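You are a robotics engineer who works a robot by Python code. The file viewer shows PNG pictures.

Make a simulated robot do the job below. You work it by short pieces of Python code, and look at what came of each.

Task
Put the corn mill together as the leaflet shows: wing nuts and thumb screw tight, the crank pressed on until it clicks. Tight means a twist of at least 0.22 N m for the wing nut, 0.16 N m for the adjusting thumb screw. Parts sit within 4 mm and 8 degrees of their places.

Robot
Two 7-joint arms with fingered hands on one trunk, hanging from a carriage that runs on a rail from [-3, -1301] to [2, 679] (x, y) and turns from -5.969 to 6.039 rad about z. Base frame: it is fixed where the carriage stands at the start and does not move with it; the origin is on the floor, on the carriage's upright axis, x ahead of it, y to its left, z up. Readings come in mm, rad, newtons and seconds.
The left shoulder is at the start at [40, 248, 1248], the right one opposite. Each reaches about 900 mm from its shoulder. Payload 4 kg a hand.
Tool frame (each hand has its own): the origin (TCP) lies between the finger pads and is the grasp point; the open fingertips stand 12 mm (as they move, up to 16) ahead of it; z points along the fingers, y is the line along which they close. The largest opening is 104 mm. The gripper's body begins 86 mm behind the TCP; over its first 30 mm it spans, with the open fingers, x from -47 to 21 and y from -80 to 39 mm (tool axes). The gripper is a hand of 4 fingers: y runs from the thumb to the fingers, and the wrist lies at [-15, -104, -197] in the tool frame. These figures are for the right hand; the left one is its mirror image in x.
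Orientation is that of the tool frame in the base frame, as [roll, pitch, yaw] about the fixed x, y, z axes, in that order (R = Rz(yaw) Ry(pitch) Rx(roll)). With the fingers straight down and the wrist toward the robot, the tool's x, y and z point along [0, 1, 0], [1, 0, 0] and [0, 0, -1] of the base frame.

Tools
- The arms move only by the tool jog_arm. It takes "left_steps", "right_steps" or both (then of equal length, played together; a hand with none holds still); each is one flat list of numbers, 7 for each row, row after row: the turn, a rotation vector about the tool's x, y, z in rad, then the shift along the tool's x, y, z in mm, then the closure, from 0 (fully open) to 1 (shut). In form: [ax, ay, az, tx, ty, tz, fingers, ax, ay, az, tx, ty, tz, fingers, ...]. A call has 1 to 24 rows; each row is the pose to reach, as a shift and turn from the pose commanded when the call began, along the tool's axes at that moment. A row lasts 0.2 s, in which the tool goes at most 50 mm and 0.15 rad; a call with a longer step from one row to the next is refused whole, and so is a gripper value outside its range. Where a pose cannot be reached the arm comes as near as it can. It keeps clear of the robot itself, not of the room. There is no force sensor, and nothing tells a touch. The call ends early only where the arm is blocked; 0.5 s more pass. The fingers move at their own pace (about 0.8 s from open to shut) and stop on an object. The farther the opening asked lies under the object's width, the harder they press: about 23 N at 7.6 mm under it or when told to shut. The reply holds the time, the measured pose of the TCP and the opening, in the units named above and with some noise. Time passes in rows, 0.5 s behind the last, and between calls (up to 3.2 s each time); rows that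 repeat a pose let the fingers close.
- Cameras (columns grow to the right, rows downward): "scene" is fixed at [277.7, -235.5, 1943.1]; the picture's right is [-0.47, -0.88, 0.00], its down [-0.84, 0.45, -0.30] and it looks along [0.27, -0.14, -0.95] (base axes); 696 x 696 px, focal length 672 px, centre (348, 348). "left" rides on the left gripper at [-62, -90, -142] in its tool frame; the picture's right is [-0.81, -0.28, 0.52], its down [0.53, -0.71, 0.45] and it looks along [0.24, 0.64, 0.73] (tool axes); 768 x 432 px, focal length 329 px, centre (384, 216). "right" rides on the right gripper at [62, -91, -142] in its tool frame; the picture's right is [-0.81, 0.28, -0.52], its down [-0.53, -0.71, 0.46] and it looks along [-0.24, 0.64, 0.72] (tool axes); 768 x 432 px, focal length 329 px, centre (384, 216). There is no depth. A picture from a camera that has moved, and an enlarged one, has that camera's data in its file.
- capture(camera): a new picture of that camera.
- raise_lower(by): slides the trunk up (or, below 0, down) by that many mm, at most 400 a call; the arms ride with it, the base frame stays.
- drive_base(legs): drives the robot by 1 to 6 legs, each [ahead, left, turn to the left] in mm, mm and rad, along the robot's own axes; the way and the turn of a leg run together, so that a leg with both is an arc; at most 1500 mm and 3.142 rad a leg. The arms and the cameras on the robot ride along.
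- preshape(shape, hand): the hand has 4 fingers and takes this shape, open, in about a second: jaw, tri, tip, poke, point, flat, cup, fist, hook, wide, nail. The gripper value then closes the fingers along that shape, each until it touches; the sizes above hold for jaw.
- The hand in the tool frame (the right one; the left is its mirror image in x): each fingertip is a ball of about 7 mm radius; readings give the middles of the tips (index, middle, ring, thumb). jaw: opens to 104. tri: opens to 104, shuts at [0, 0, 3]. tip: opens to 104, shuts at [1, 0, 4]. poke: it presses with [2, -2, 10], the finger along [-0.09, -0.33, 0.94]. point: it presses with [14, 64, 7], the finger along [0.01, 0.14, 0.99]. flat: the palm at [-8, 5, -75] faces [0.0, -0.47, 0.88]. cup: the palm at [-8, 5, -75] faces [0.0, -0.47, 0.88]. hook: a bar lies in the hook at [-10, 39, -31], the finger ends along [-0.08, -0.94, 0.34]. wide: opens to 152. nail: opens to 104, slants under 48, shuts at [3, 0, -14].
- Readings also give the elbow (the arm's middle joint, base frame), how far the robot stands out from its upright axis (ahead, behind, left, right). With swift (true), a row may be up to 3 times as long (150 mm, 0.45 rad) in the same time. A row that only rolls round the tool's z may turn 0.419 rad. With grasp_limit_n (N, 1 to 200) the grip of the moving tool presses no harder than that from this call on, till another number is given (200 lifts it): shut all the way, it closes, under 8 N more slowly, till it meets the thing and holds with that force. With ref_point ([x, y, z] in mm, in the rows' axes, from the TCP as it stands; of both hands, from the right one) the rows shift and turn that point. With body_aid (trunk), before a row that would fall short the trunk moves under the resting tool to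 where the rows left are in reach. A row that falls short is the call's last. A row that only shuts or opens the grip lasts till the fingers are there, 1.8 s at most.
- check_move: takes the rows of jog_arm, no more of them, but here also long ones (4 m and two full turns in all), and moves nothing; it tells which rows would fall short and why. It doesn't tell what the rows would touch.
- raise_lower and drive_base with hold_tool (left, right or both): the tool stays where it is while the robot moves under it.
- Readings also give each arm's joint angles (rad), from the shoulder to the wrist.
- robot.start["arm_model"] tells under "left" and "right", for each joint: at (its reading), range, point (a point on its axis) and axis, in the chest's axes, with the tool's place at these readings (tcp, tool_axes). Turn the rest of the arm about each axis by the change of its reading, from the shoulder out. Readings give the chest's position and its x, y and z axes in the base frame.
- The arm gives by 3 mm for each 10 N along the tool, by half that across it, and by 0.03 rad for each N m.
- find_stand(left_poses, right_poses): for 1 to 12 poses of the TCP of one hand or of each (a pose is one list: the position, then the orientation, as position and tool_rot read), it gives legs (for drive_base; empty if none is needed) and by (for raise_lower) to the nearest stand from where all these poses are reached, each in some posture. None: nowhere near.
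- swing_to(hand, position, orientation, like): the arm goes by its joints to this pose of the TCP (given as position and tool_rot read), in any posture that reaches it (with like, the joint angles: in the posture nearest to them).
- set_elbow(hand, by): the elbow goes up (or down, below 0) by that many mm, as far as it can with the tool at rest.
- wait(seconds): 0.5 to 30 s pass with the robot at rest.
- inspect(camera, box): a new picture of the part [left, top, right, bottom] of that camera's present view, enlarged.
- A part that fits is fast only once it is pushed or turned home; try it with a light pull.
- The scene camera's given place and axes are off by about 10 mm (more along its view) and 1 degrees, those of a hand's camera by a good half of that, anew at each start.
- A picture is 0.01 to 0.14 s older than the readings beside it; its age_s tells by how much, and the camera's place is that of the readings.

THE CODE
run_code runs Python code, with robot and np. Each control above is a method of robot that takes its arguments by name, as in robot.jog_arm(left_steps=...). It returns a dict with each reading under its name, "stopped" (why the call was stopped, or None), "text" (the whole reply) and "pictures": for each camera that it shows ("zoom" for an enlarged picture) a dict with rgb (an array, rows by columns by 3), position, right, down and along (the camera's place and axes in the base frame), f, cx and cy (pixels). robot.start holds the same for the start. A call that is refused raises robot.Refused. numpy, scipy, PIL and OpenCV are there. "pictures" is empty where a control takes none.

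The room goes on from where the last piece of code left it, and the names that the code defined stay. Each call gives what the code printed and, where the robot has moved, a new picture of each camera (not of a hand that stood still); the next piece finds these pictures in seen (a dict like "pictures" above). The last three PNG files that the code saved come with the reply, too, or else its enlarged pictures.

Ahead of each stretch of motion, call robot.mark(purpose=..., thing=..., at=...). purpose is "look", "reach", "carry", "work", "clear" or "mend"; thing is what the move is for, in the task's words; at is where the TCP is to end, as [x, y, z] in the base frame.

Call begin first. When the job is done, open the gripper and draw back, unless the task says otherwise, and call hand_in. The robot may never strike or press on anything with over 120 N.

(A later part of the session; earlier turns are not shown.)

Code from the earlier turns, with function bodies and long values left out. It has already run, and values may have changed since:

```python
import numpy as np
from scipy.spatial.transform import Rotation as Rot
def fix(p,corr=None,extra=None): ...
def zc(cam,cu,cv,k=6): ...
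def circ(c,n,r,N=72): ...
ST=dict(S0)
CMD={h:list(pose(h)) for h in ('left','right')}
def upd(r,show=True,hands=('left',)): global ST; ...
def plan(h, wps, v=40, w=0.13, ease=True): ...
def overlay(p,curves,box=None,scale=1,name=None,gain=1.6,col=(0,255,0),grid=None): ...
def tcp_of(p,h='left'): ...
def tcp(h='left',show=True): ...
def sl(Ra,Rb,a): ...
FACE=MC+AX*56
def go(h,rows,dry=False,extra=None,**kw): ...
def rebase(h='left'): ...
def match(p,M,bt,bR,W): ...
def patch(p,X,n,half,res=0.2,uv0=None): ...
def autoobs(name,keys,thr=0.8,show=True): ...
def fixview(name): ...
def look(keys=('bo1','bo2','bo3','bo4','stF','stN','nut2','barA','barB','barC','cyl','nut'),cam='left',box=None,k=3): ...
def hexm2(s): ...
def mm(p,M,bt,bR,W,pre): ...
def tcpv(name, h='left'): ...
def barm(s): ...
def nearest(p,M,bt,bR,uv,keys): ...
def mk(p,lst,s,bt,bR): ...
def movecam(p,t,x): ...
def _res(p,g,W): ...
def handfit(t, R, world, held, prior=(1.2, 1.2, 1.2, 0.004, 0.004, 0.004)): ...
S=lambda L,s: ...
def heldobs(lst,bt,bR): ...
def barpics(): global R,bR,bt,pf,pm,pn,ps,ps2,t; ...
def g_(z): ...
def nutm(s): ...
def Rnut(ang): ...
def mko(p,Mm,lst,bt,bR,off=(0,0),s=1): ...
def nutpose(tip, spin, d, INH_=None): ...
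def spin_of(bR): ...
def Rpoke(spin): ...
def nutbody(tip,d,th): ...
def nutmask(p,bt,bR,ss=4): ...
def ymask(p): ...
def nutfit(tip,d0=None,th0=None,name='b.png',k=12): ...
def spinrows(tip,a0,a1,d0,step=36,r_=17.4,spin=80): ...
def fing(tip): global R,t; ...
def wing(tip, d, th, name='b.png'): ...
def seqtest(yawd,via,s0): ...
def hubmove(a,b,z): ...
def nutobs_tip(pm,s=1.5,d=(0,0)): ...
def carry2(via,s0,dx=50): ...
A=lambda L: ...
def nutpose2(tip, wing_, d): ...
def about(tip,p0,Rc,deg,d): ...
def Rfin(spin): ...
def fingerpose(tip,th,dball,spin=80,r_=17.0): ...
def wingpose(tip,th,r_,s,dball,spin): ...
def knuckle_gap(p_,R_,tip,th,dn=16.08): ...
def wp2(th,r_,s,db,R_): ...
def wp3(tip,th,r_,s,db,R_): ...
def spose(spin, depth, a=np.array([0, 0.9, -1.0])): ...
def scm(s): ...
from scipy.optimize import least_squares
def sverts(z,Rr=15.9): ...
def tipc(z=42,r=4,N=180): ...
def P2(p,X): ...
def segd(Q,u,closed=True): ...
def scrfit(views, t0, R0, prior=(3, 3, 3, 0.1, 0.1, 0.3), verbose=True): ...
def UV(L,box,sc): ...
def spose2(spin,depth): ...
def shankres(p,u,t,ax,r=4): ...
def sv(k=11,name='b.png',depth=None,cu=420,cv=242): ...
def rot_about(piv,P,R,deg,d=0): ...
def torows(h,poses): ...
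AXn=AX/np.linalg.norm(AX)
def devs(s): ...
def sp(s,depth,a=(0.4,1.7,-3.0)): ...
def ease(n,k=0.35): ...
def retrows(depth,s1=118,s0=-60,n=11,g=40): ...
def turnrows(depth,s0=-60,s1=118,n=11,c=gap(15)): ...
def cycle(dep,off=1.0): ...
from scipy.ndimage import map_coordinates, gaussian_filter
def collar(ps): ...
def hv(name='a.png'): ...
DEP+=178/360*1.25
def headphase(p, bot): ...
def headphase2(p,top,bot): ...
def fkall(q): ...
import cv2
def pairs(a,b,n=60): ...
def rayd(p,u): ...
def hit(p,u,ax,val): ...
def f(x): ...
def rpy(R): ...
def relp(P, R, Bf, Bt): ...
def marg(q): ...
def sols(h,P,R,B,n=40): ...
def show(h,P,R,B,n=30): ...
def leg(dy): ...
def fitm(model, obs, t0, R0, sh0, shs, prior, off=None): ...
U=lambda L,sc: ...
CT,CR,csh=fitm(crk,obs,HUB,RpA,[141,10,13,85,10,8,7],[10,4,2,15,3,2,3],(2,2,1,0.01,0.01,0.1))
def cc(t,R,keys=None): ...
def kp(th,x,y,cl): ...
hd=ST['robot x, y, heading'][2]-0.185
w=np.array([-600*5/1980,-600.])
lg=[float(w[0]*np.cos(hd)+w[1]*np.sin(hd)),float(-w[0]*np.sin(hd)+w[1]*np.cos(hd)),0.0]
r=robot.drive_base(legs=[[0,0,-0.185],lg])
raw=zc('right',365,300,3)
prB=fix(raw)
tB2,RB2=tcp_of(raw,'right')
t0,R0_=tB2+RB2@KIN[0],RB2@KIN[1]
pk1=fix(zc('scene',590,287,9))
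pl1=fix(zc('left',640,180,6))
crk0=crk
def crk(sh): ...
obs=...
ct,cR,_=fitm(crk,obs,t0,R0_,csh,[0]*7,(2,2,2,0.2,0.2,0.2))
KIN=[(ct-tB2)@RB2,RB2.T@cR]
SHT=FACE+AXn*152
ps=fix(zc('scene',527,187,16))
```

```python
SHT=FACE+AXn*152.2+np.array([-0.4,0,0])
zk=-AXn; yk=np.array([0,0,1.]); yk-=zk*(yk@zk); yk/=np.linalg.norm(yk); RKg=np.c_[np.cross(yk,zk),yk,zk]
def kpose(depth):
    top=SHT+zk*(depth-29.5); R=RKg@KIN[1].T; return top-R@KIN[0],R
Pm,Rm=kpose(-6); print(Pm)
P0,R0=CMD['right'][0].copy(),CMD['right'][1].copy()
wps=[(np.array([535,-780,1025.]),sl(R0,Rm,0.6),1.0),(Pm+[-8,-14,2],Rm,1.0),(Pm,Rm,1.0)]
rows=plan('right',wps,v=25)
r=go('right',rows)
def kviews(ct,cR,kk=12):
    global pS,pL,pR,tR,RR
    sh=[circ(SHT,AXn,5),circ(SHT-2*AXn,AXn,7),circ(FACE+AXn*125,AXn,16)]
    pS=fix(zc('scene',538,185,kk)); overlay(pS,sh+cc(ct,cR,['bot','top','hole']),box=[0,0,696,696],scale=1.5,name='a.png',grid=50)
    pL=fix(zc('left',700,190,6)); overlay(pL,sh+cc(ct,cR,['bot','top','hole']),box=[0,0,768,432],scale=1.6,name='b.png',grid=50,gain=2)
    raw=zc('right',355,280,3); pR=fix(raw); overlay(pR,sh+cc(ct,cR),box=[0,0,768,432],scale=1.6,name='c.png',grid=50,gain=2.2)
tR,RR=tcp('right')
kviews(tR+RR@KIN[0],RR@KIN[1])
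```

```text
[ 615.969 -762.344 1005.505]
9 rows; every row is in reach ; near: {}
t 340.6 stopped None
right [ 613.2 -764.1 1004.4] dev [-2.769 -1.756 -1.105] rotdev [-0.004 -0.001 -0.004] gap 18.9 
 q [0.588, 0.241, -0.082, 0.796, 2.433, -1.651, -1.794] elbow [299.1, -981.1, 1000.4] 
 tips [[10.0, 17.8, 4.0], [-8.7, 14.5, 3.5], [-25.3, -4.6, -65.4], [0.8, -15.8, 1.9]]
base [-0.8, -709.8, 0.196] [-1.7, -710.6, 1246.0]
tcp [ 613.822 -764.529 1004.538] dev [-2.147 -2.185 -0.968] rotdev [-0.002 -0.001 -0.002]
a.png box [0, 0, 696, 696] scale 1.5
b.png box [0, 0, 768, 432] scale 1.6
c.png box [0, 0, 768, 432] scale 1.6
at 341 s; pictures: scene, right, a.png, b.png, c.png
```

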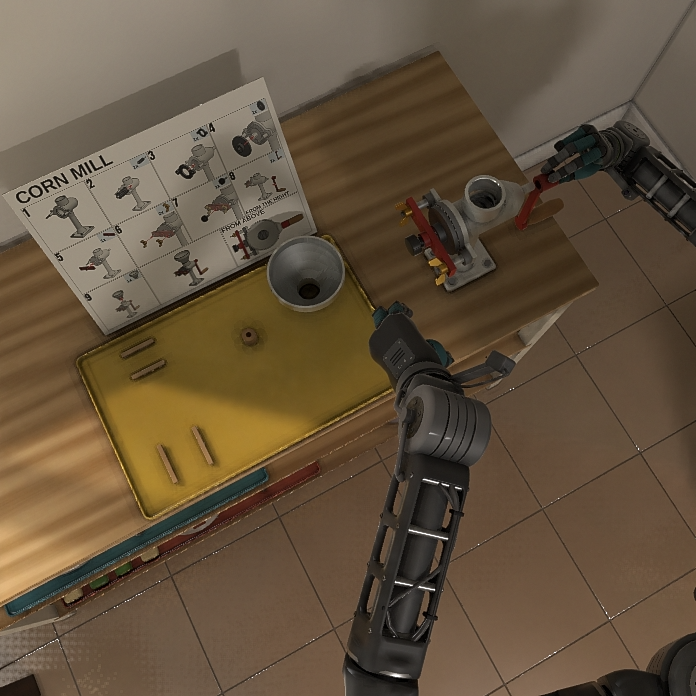

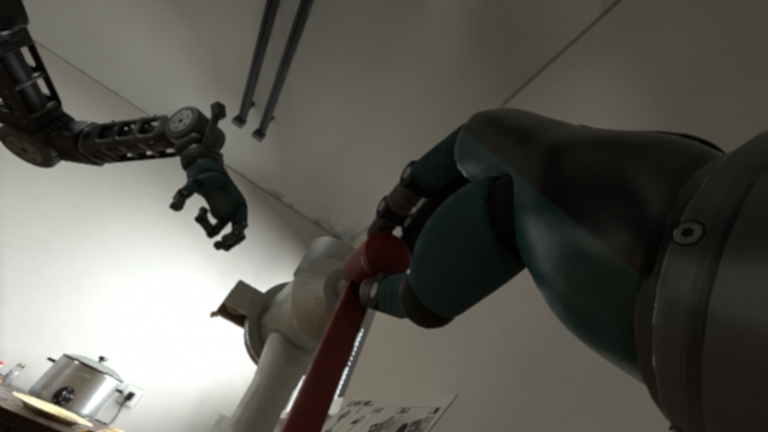

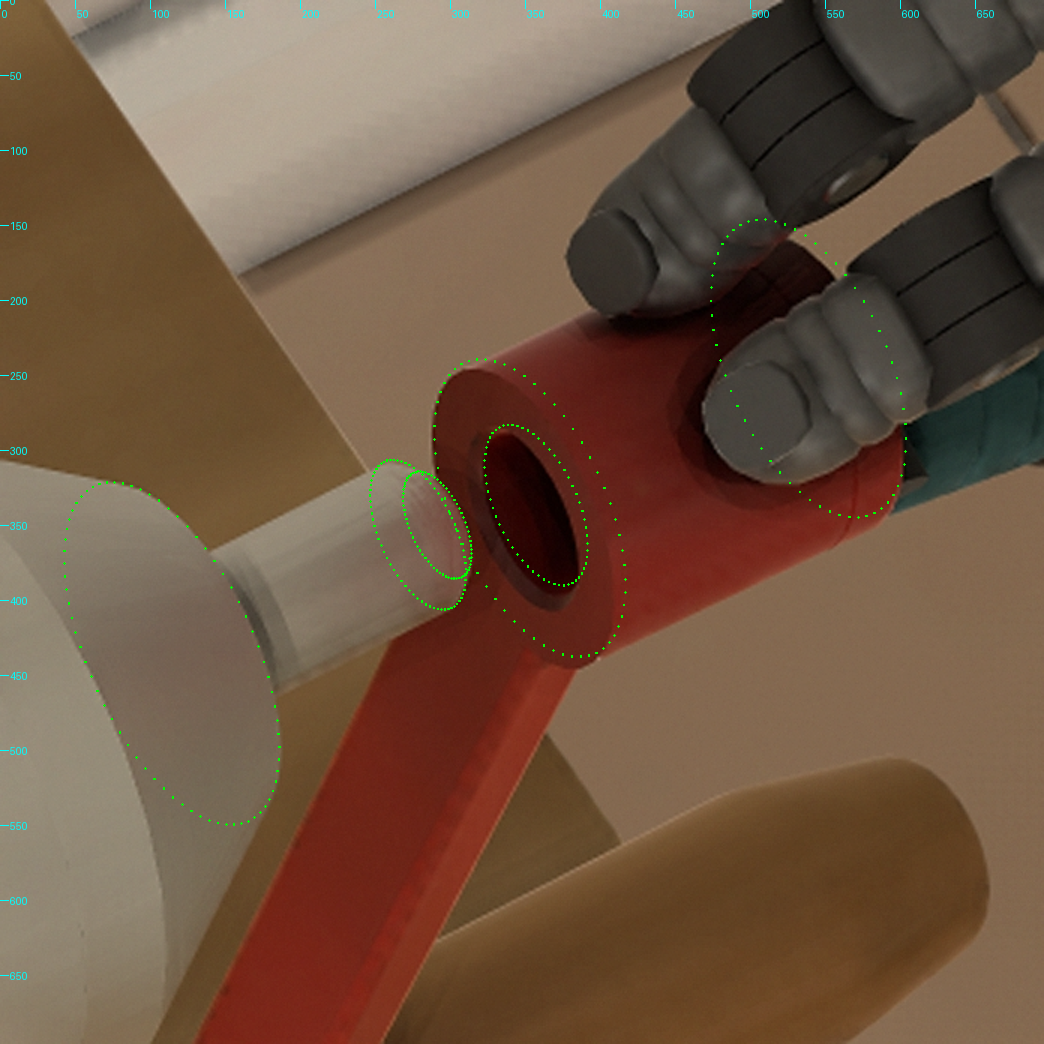

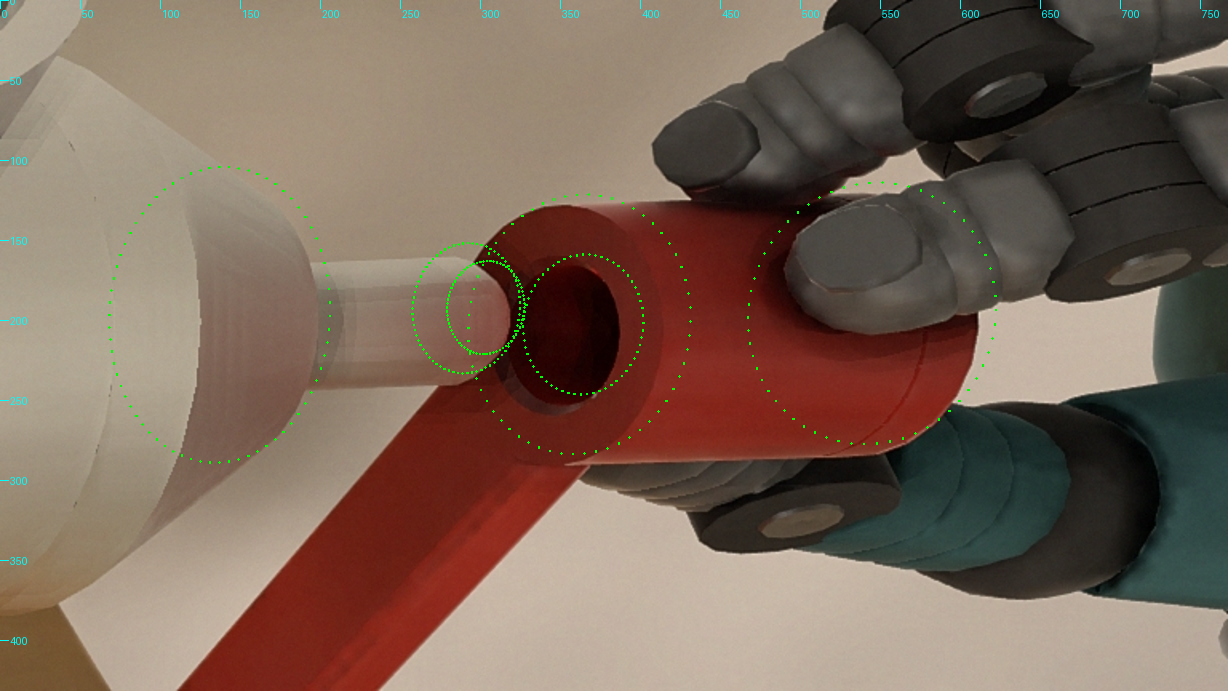

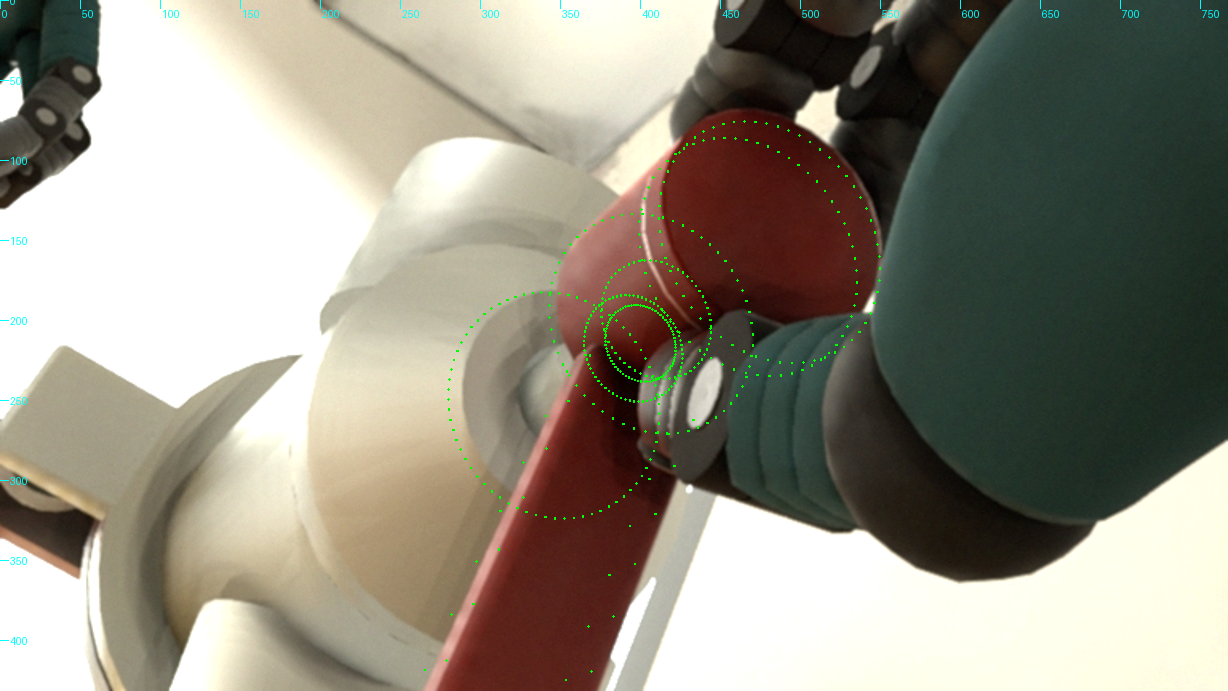

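```python
def shiftview(p,items):
    # items: (curve3d or ('cyl',r), uv list); returns the view with its centre shifted to match
    def f(x):
        q=dict(p); q['cx']=p['cx']+x[0]; q['cy']=p['cy']+x[1]; res=[]
        for c,L in items:
            if isinstance(c,tuple): res+=[shankres(q,u,SHT,AXn,c[1])*p['f']/np.linalg.norm(SHT-p['position']) for u in L]
            else: Q=P2(q,c); res+=[segd(Q,np.array(u)) for u in L]
        return res
    s=least_squares(f,[0,0]); print('shift',s.x.round(1),np.round(s.fun,1)); q=dict(p); q['cx']=p['cx']+s.x[0]; q['cy']=p['cy']+s.x[1]; return q
cEnd=circ(FACE+AXn*125,AXn,16,180); cTip=circ(SHT,AXn,5,180)
qL=shiftview(pL,[(('cyl',6.9),U([(330,262),(440,257),(320,388),(430,385)],1.6)),(cTip,U([(503,290),(511,320),(503,350)],1.6)),(cEnd,U([(318,300),(319,340),(308,385),(305,255)],1.6))])
qR_=shiftview(pR,[(cEnd,U([(462,390),(480,325),(520,295),(475,455),(505,490)],1.6))])
obs=[(qL,'bot',U([(476,255),(510,220),(560,205),(605,220),(640,265),(661,330),(650,400),(615,445),(565,465)],1.6),1.5),(qL,'hole',U([(565,264),(600,280),(619,330),(605,380),(565,405),(525,380)],1.6),2),
(qL,'top',U([(977,325),(962,390),(925,435)],1.6),1.5),(qL,'seam',U([(925,340),(910,395),(870,440)],1.6),1.5),(qL,'cyl13.8',U([(620,203),(680,200),(650,462),(800,458)],1.6),1.5),
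(qL,'a3',U([(425,400),(300,545),(185,683)],1.6),3),(qL,'a2',U([(575,480),(480,580),(385,685)],1.6),3),
(pS,'bot',U([(433,440),(445,385),(475,367),(520,388),(570,460),(608,560),(613,620),(590,667)],1.5),1.5),(pS,'hole',U([(484,465),(503,433),(545,470),(578,550),(565,592),(520,560)],1.5),2),
(pS,'top',U([(903,450),(893,507),(800,243),(833,275)],1.5),1.5),(pS,'seam',U([(857,490),(845,540)],1.5),1.5),(pS,'a3',U([(388,645),(300,820),(200,1035)],1.5),3),(pS,'a2',U([(570,680),(480,855),(388,1035)],1.5),3),(pS,'ht',U([(988,890),(960,800),(985,925)],1.5),3),
(qR_,'top',U([(662,205),(690,135),(750,108),(830,140),(880,235),(700,305)],1.6),4),(qR_,'seam',U([(642,225),(655,280),(690,325)],1.6),4),(qR_,'bot',U([(557,285),(570,248),(572,350)],1.6),4),(qR_,'a4',U([(565,375),(500,520),(427,688)],1.6),5),(qR_,'a1',U([(672,495),(630,595),(588,688)],1.6),5)]
ct,cR,_=fitm(crk,obs,tR+RR@KIN[0],RR@KIN[1],csh,[0]*7,(3,3,3,0.1,0.1,0.1))
mouth=ct+29.5*cR[:,2]; print('mouth-SHT',mouth-SHT,'rot err deg',np.degrees(Rot.from_matrix(cR@RKg.T).as_rotvec()))
overlay(qL,cc(ct,cR)+[cEnd,cTip],box=[0,0,768,432],scale=1.4,name='b.png',gain=2); overlay(pS,cc(ct,cR),box=[0,0,696,696],scale=1.2,name='a.png')
```

```text
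shift [-7.5  7.9] [-0.1  0.2 -0.9 -0.4 -0.7 -0.9  0.4  0.6  1.   0.2 -0.7]
shift [ 6.9 -2.4] [ 1.6 -0.7 -0.3 -0.8 -0.5]
d [-1.26  1.36  1.3 ] rot [ 1.56 -1.52 -0.21] sd [0.171 0.159 0.235 0.002 0.004 0.003] rms 1.12
mouth-SHT [-2.596 -6.85  -0.504] rot err deg [-1.664 -0.246 -1.656]
b.png box [0, 0, 768, 432] scale 1.4
a.png box [0, 0, 696, 696] scale 1.2
at 341 s; pictures: b.png, a.png
```

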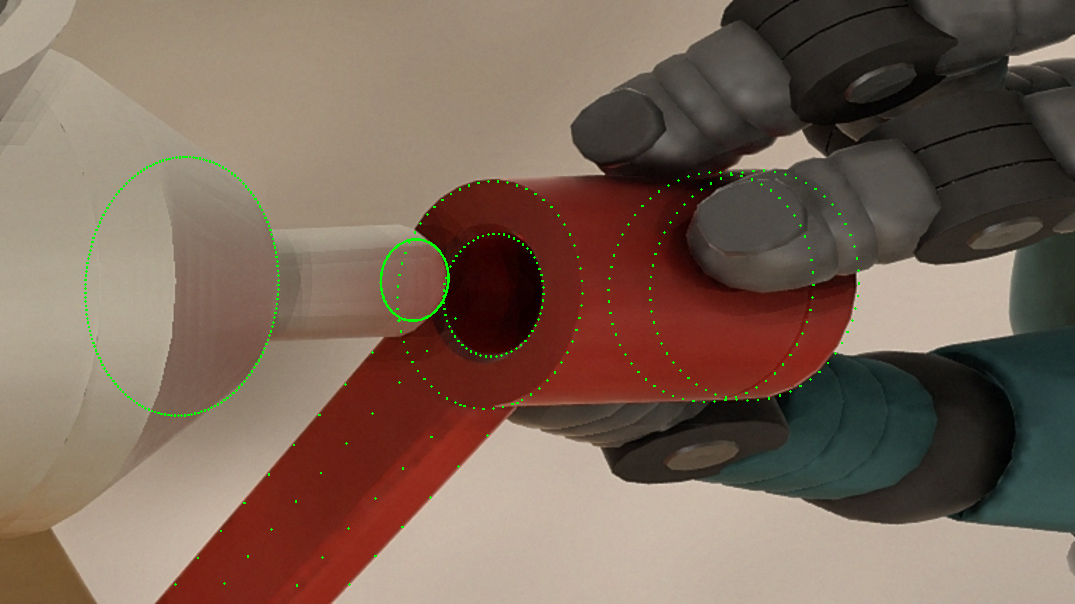

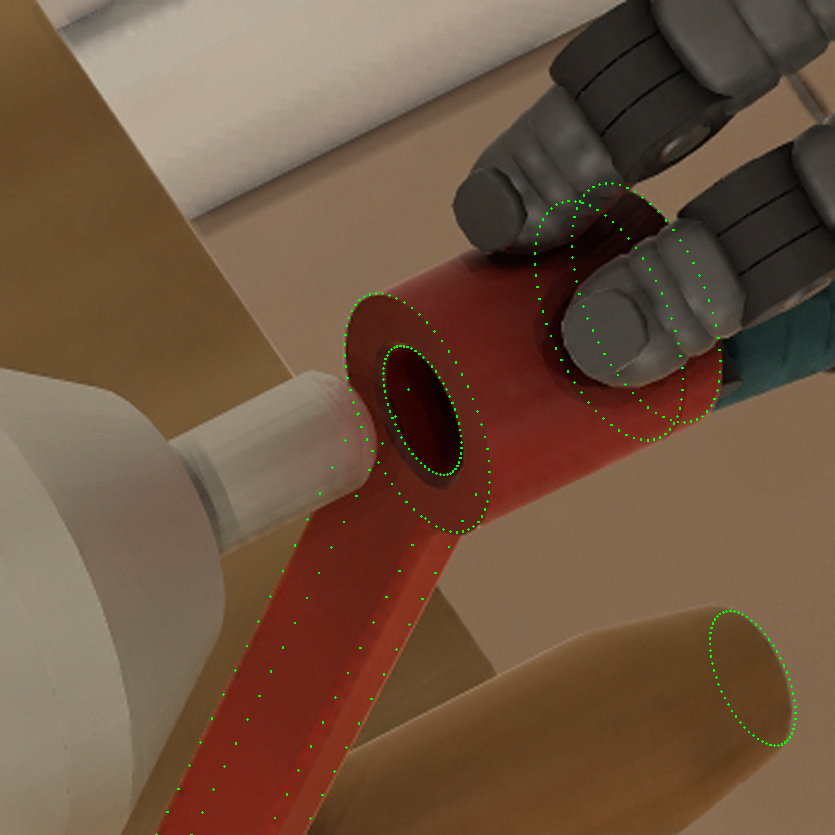

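```python
P0,R0=CMD['right'][0].copy(),CMD['right'][1].copy()
Qk=RKg@cR.T
KP0=SHT+Qk@(P0-mouth); KR=Qk@R0     # command for depth 0
rows=plan('right',[(KP0+zk*(-3),KR,1.0)],v=3)+[(KP0+zk*d,KR,1.0) for d in (-1,2,5.5,9)]
r=go('right',rows)
def kv(depth,kk=12):
    kviews(SHT+zk*(depth-29.5),RKg,kk)
tcp('right'); kv(9)
```

```text
6 rows; every row is in reach ; near: {'barrel': (26, 6, 0)}
t 342.2 stopped None
right [ 619.3 -746.6 1003.1] dev [ 0.145 -0.258 -2.322] rotdev [-0.002  0.002  0.006] gap 19.3 
 q [0.675, 0.197, -0.096, 0.648, 2.424, -1.712, -1.826] elbow [317.0, -966.1, 1015.1] 
 tips [[8.4, 18.4, 4.3], [-10.1, 14.9, 3.0], [-25.3, -4.6, -65.4], [0.3, -16.9, 1.6]]
base [-0.8, -709.8, 0.196] [-1.8, -710.5, 1246.0]
tcp [ 620.048 -746.295 1005.22 ] dev [ 0.893  0.047 -0.202] rotdev [-0.003  0.003  0.003]
a.png box [0, 0, 696, 696] scale 1.5
b.png box [0, 0, 768, 432] scale 1.6
c.png box [0, 0, 768, 432] scale 1.6
at 342 s; pictures: scene, right, a.png, b.png, c.png
```

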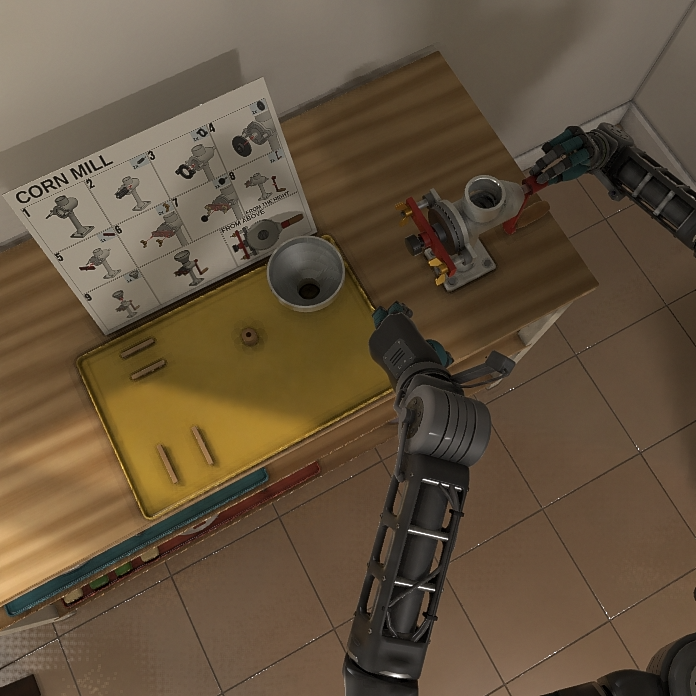

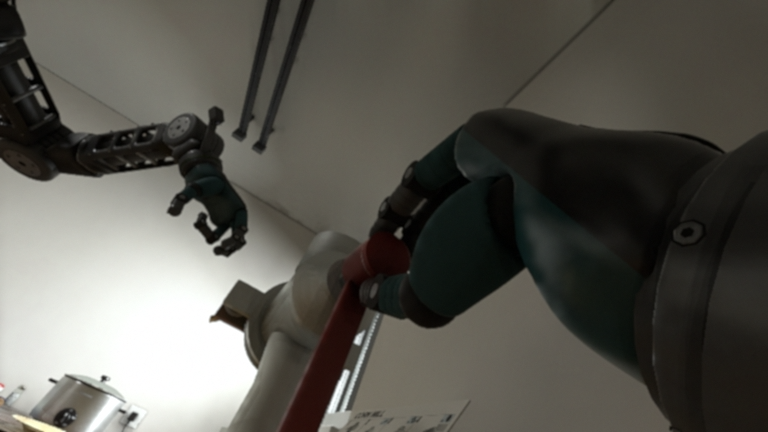

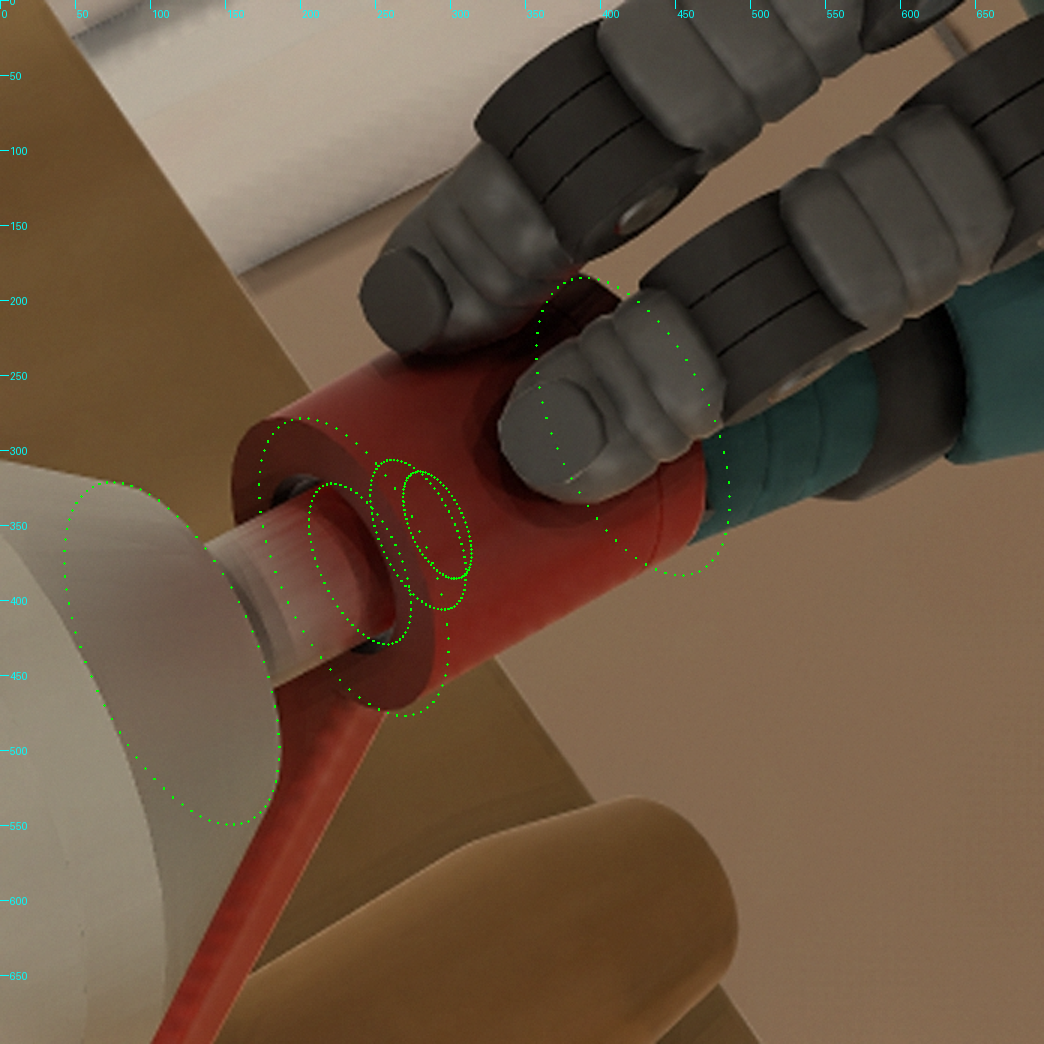

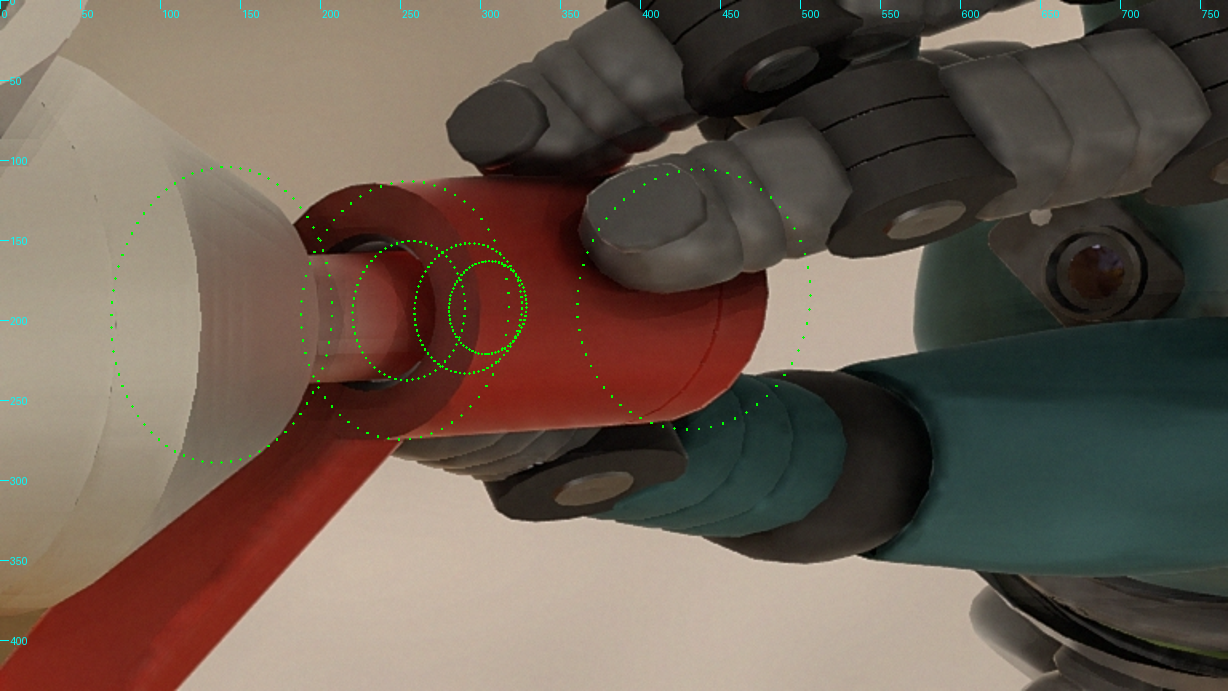

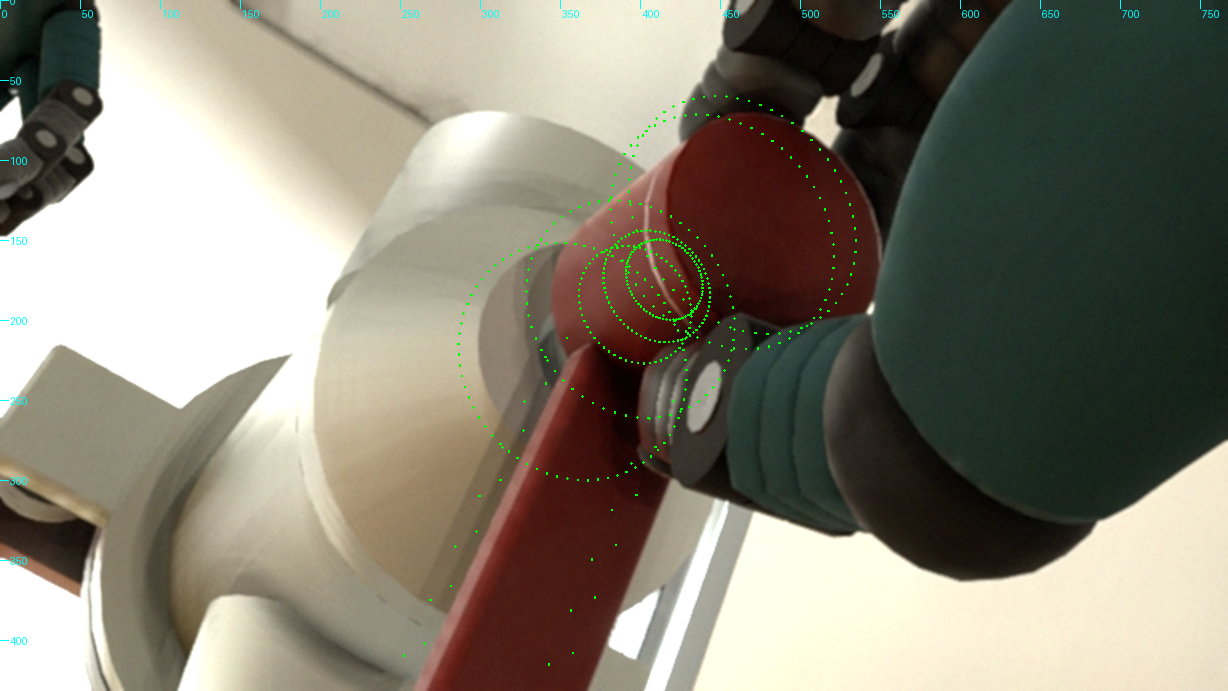

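```python
KP0=KP0+np.array([-2.0,0,0])
robot.mark(purpose='work',thing='crank',at=[float(x) for x in KP0+zk*22.5])
rows=[(KP0+zk*d,KR,1.0) for d in (11,14,17.5,21,24,27)]
r=go('right',rows)
tcp('right'); kv(24)
```

```text
6 rows; every row is in reach ; near: {'barrel': (8, 6, 0)}
t 343.9 stopped None
right [ 618.3 -730.8 1003.6] dev [ 1.093 -2.457 -1.822] rotdev [-0.002  0.002  0.003] gap 19.3 
 q [0.665, 0.175, -0.096, 0.667, 2.412, -1.686, -1.833] elbow [315.0, -959.0, 1013.0] 
 tips [[8.4, 18.4, 4.3], [-8.8, 13.6, 2.0], [-25.3, -4.6, -65.4], [0.3, -16.9, 1.6]]
base [-0.8, -709.8, 0.194] [-1.5, -710.9, 1246.0]
tcp [ 619.167 -730.79  1003.046] dev [ 1.959 -2.447 -2.376] rotdev [-0.002  0.004  0.002]
a.png box [0, 0, 696, 696] scale 1.5
b.png box [0, 0, 768, 432] scale 1.6
c.png box [0, 0, 768, 432] scale 1.6
at 344 s; pictures: scene, right, a.png, b.png, c.png
```

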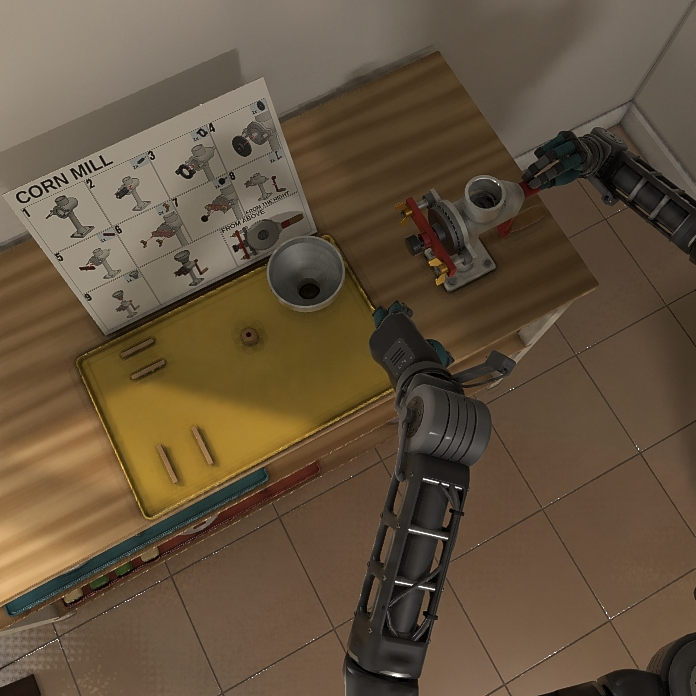

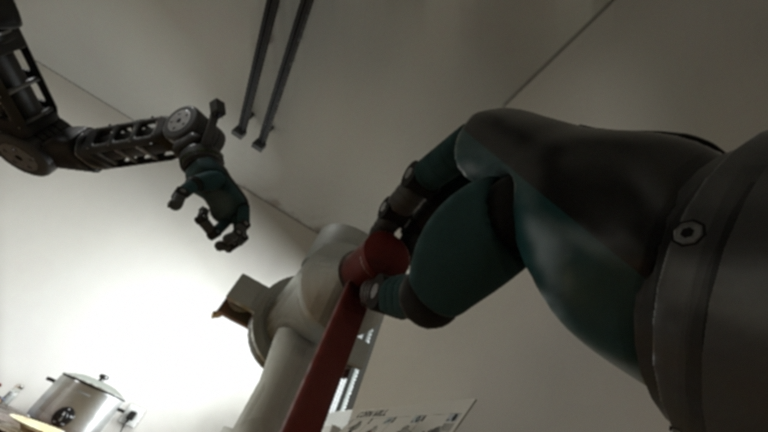

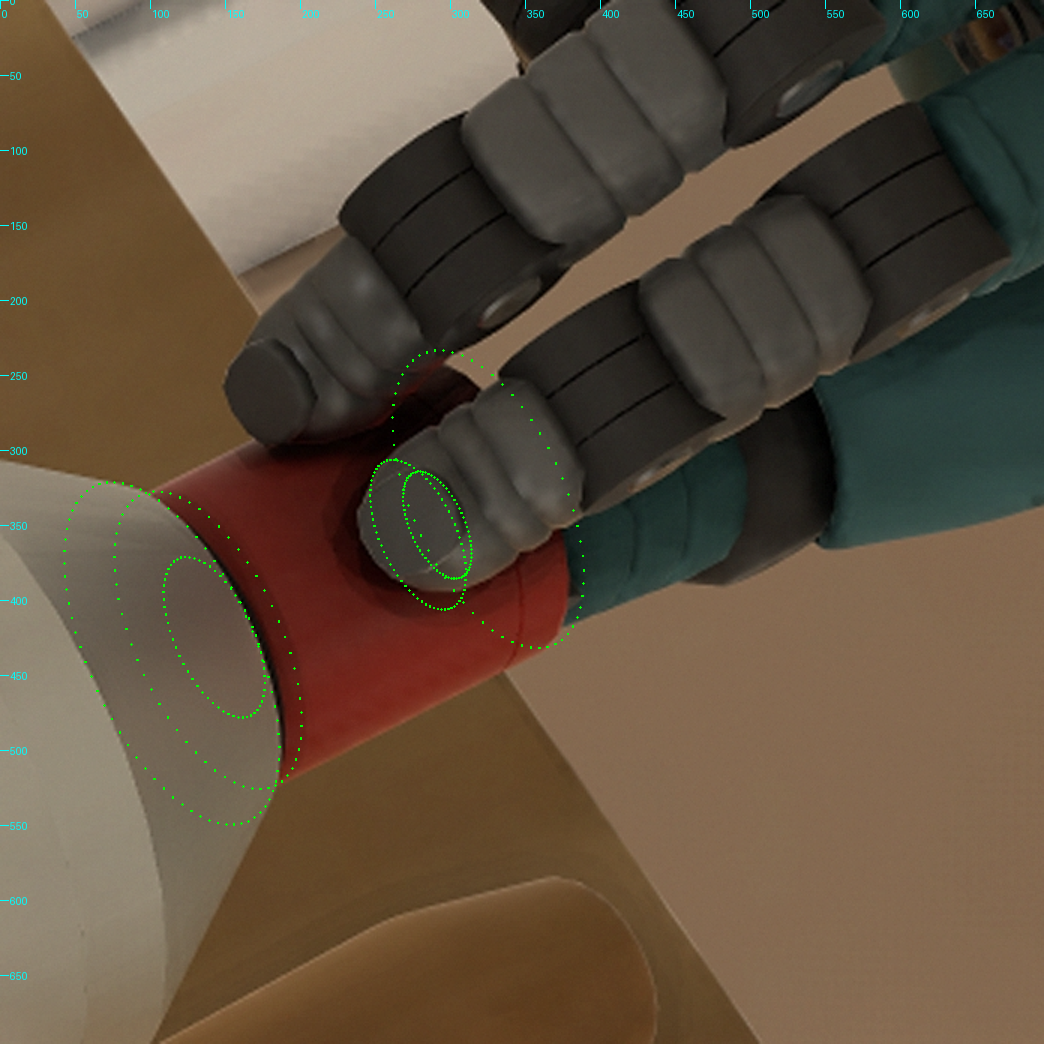

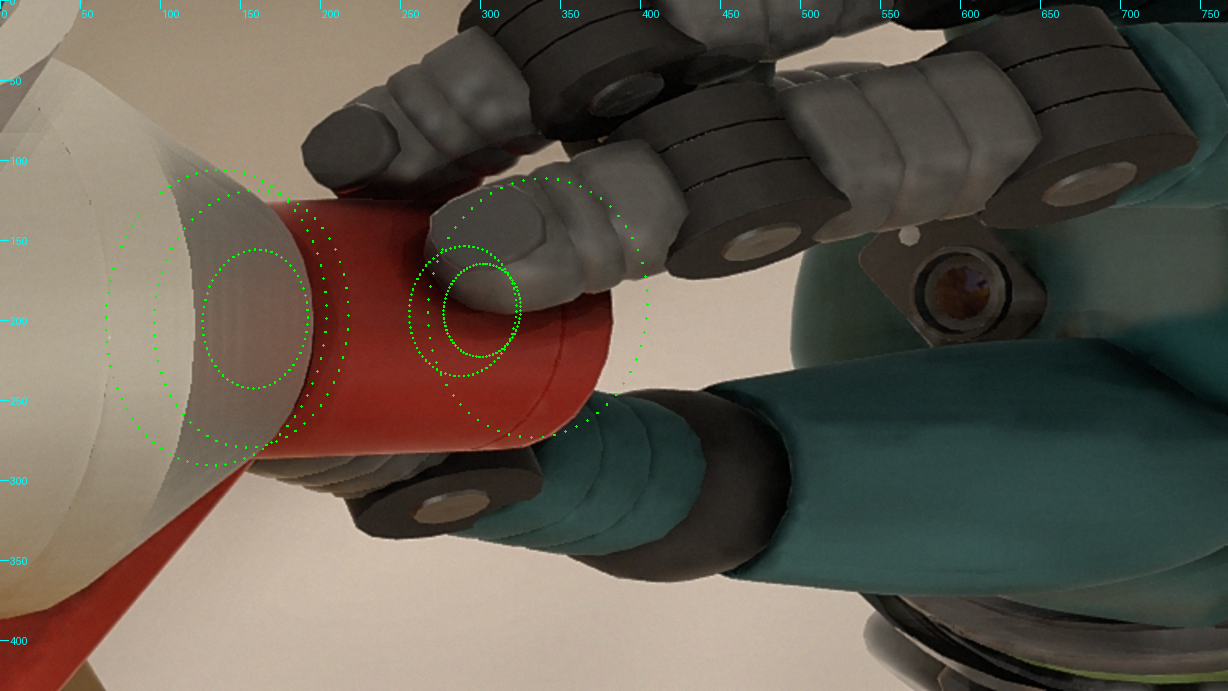

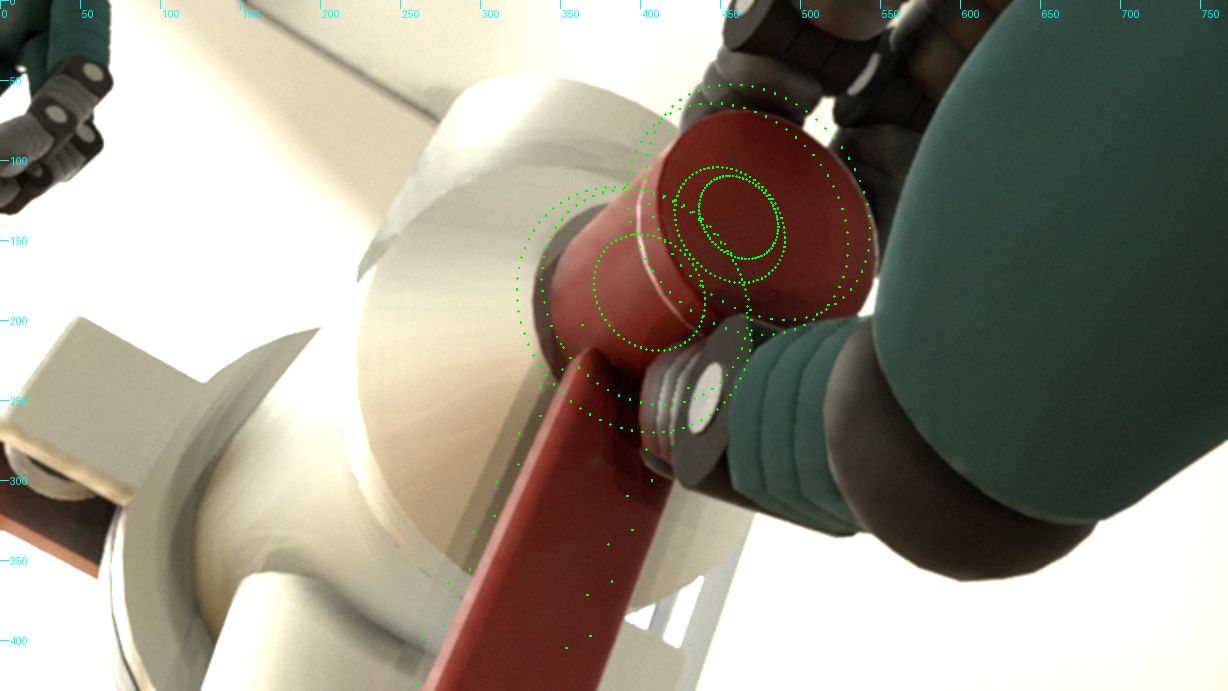

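```python
ps=sv(depth=DEP,k=9,cu=437,cv=232,name='a.png')
pf=fix(zc('left',520,190,5)); overlay(pf,[],box=[0,0,768,432],scale=1.6,name='b.png',gain=2.2)
pn=fix(zc('scene',487,192,14)); overlay(pn,[],box=[0,0,696,696],scale=1.2,name='c.png',gain=2)
```

```text
a.png box [0, 0, 696, 696] scale 1.4
b.png box [0, 0, 768, 432] scale 1.6
c.png box [0, 0, 696, 696] scale 1.2
at 344 s; pictures: a.png, b.png, c.png
```

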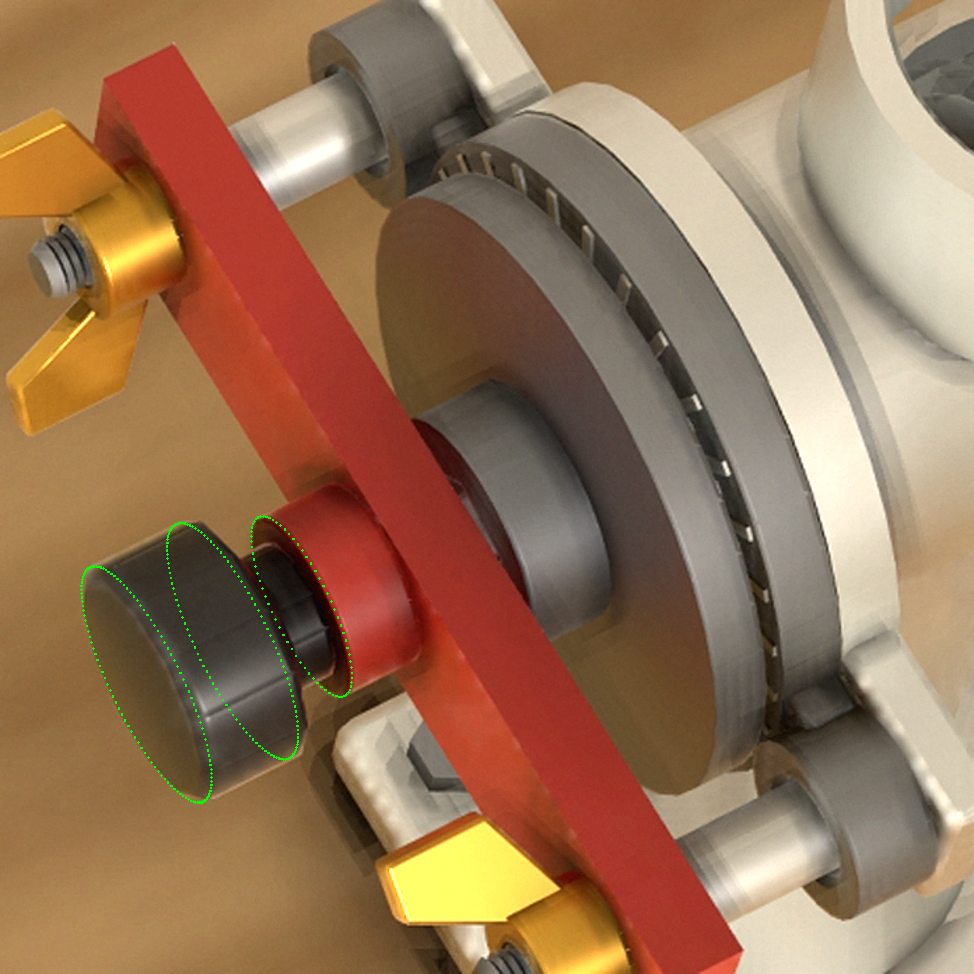

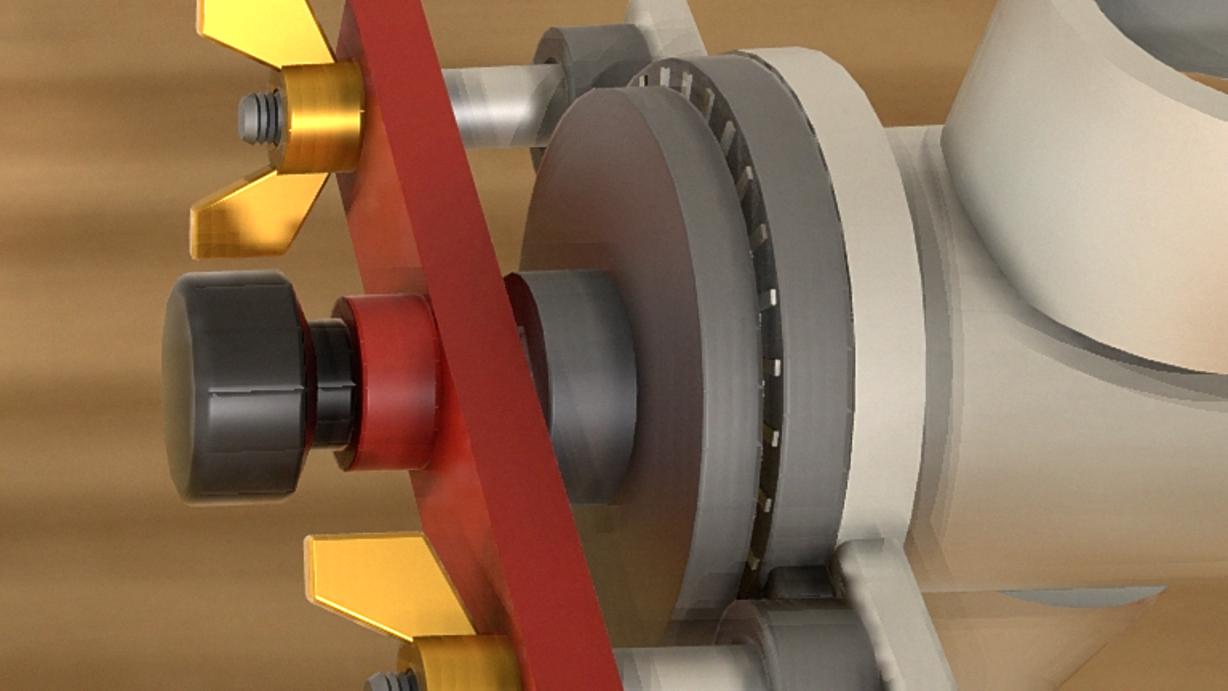

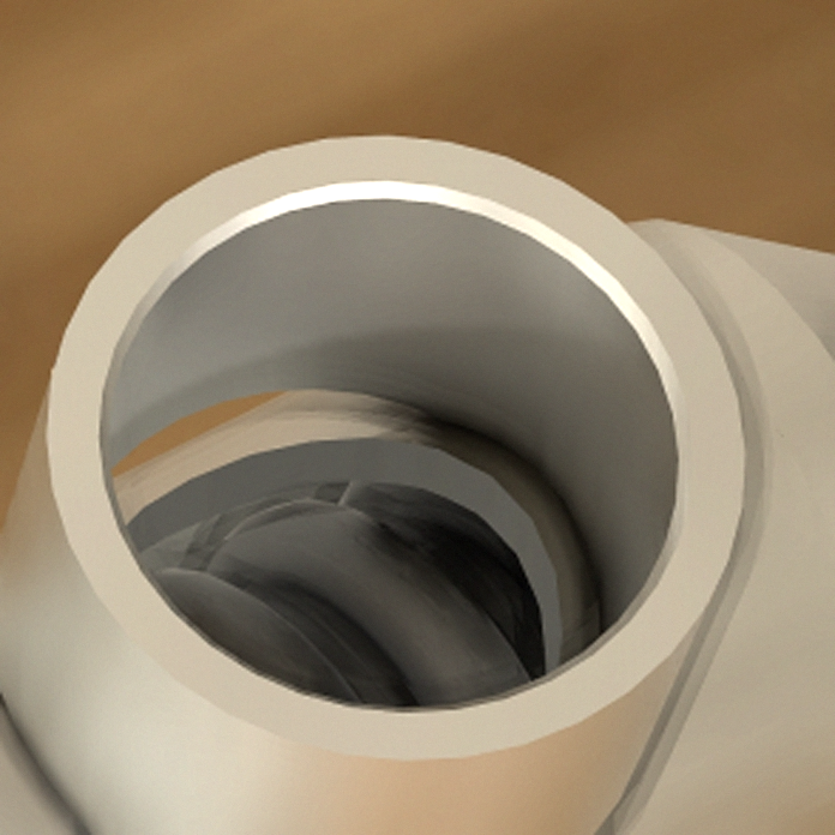

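```python
def kdepth(pS):
    # axial place of the hub's seam and cap edge along the near silhouette, as depth on the nominal shaft
    g=gaussian_filter(pS['rgb'].astype(float),(0.8,0.8,0)); red=g[...,0]-g[...,1]; out=[]
    v=SHT-np.array(pS['position']); v/=np.linalg.norm(v); n=np.cross(v,AXn); n/=np.linalg.norm(n); n*=-np.sign(n[0]); up=np.cross(AXn,n); up*=np.sign(up[2])
    for a in (50,60,70):
        e=up*np.cos(np.radians(a))+n*np.sin(np.radians(a)); d=np.arange(10,32,0.02)
        Q=P2(pS,SHT+(d[:,None]-29.5)*zk+13.8*e); pr=map_coordinates(red,[Q[:,1]-0.5,Q[:,0]-0.5],order=1)
        out.append(d[np.argmax(np.gradient(gaussian_filter(pr,6)))])
    return np.round(out,2)
def discpos():
    p=fix(zc('scene',445,228,12)); g=gaussian_filter(p['rgb'].astype(float).sum(2),0.8); out=[]
    for a in (-20,0,20,40):
        e=np.array([-np.sin(np.radians(a)),0,np.cos(np.radians(a))]); d=np.arange(9,20,0.02)
        Q=P2(p,FACE-d[:,None]*AXn+40*e); pr=map_coordinates(g,[Q[:,1]-0.5,Q[:,0]-0.5],order=1)
        out.append(pr)
    return p,np.array(out)
print('before',kdepth(pS)); pd0,prof0=discpos(); pS0=pS
rows=[(KP0+zk*d,KR,1.0) for d in (29,31,33)]
r=go('right',rows)
tcp('right'); kv(25.5); print('after',kdepth(pS)); pd1,prof1=discpos()
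def shiftimg(a,b,box):
    A=cv2.cvtColor(a['rgb'],cv2.COLOR_RGB2GRAY).astype(np.float32); B=cv2.cvtColor(b['rgb'],cv2.COLOR_RGB2GRAY).astype(np.float32)
    x0,y0,x1,y1=box; res=cv2.matchTemplate(B[y0-30:y1+30,x0-30:x1+30],A[y0:y1,x0:x1],cv2.TM_CCOEFF_NORMED); _,m,_,l=cv2.minMaxLoc(res); return l[0]-30,l[1]-30,round(m,2)
print('disc hub shift px',shiftimg(pd0,pd1,(250,330,360,450)))
```

```text
before [25.82 25.82 25.58]
3 rows; every row is in reach ; near: {'barrel': (2, 3, 0)}
t 344.9 stopped None
right [ 618.2 -730.1 1003.9] dev [ 0.975 -7.757 -1.522] rotdev [-0.002  0.003  0.002] gap 19.5 
 q [0.663, 0.171, -0.094, 0.674, 2.41, -1.679, -1.833] elbow [313.9, -956.7, 1012.1] 
 tips [[9.6, 17.1, 3.3], [-8.8, 13.6, 2.0], [-25.3, -4.6, -65.4], [0.2, -17.4, 2.1]]
base [-2.6, -712.5, 0.186] [-1.7, -712.8, 1245.2]
tcp [ 619.603 -728.145 1004.428] dev [ 2.378 -5.802 -0.994] rotdev [-0.003  0.004 -0.003]
a.png box [0, 0, 696, 696] scale 1.5
b.png box [0, 0, 768, 432] scale 1.6
c.png box [0, 0, 768, 432] scale 1.6
after [25.6  25.56 25.34]
disc hub shift px (-2, -1, 0.99)
at 345 s; pictures: scene, a.png, b.png, c.png
```

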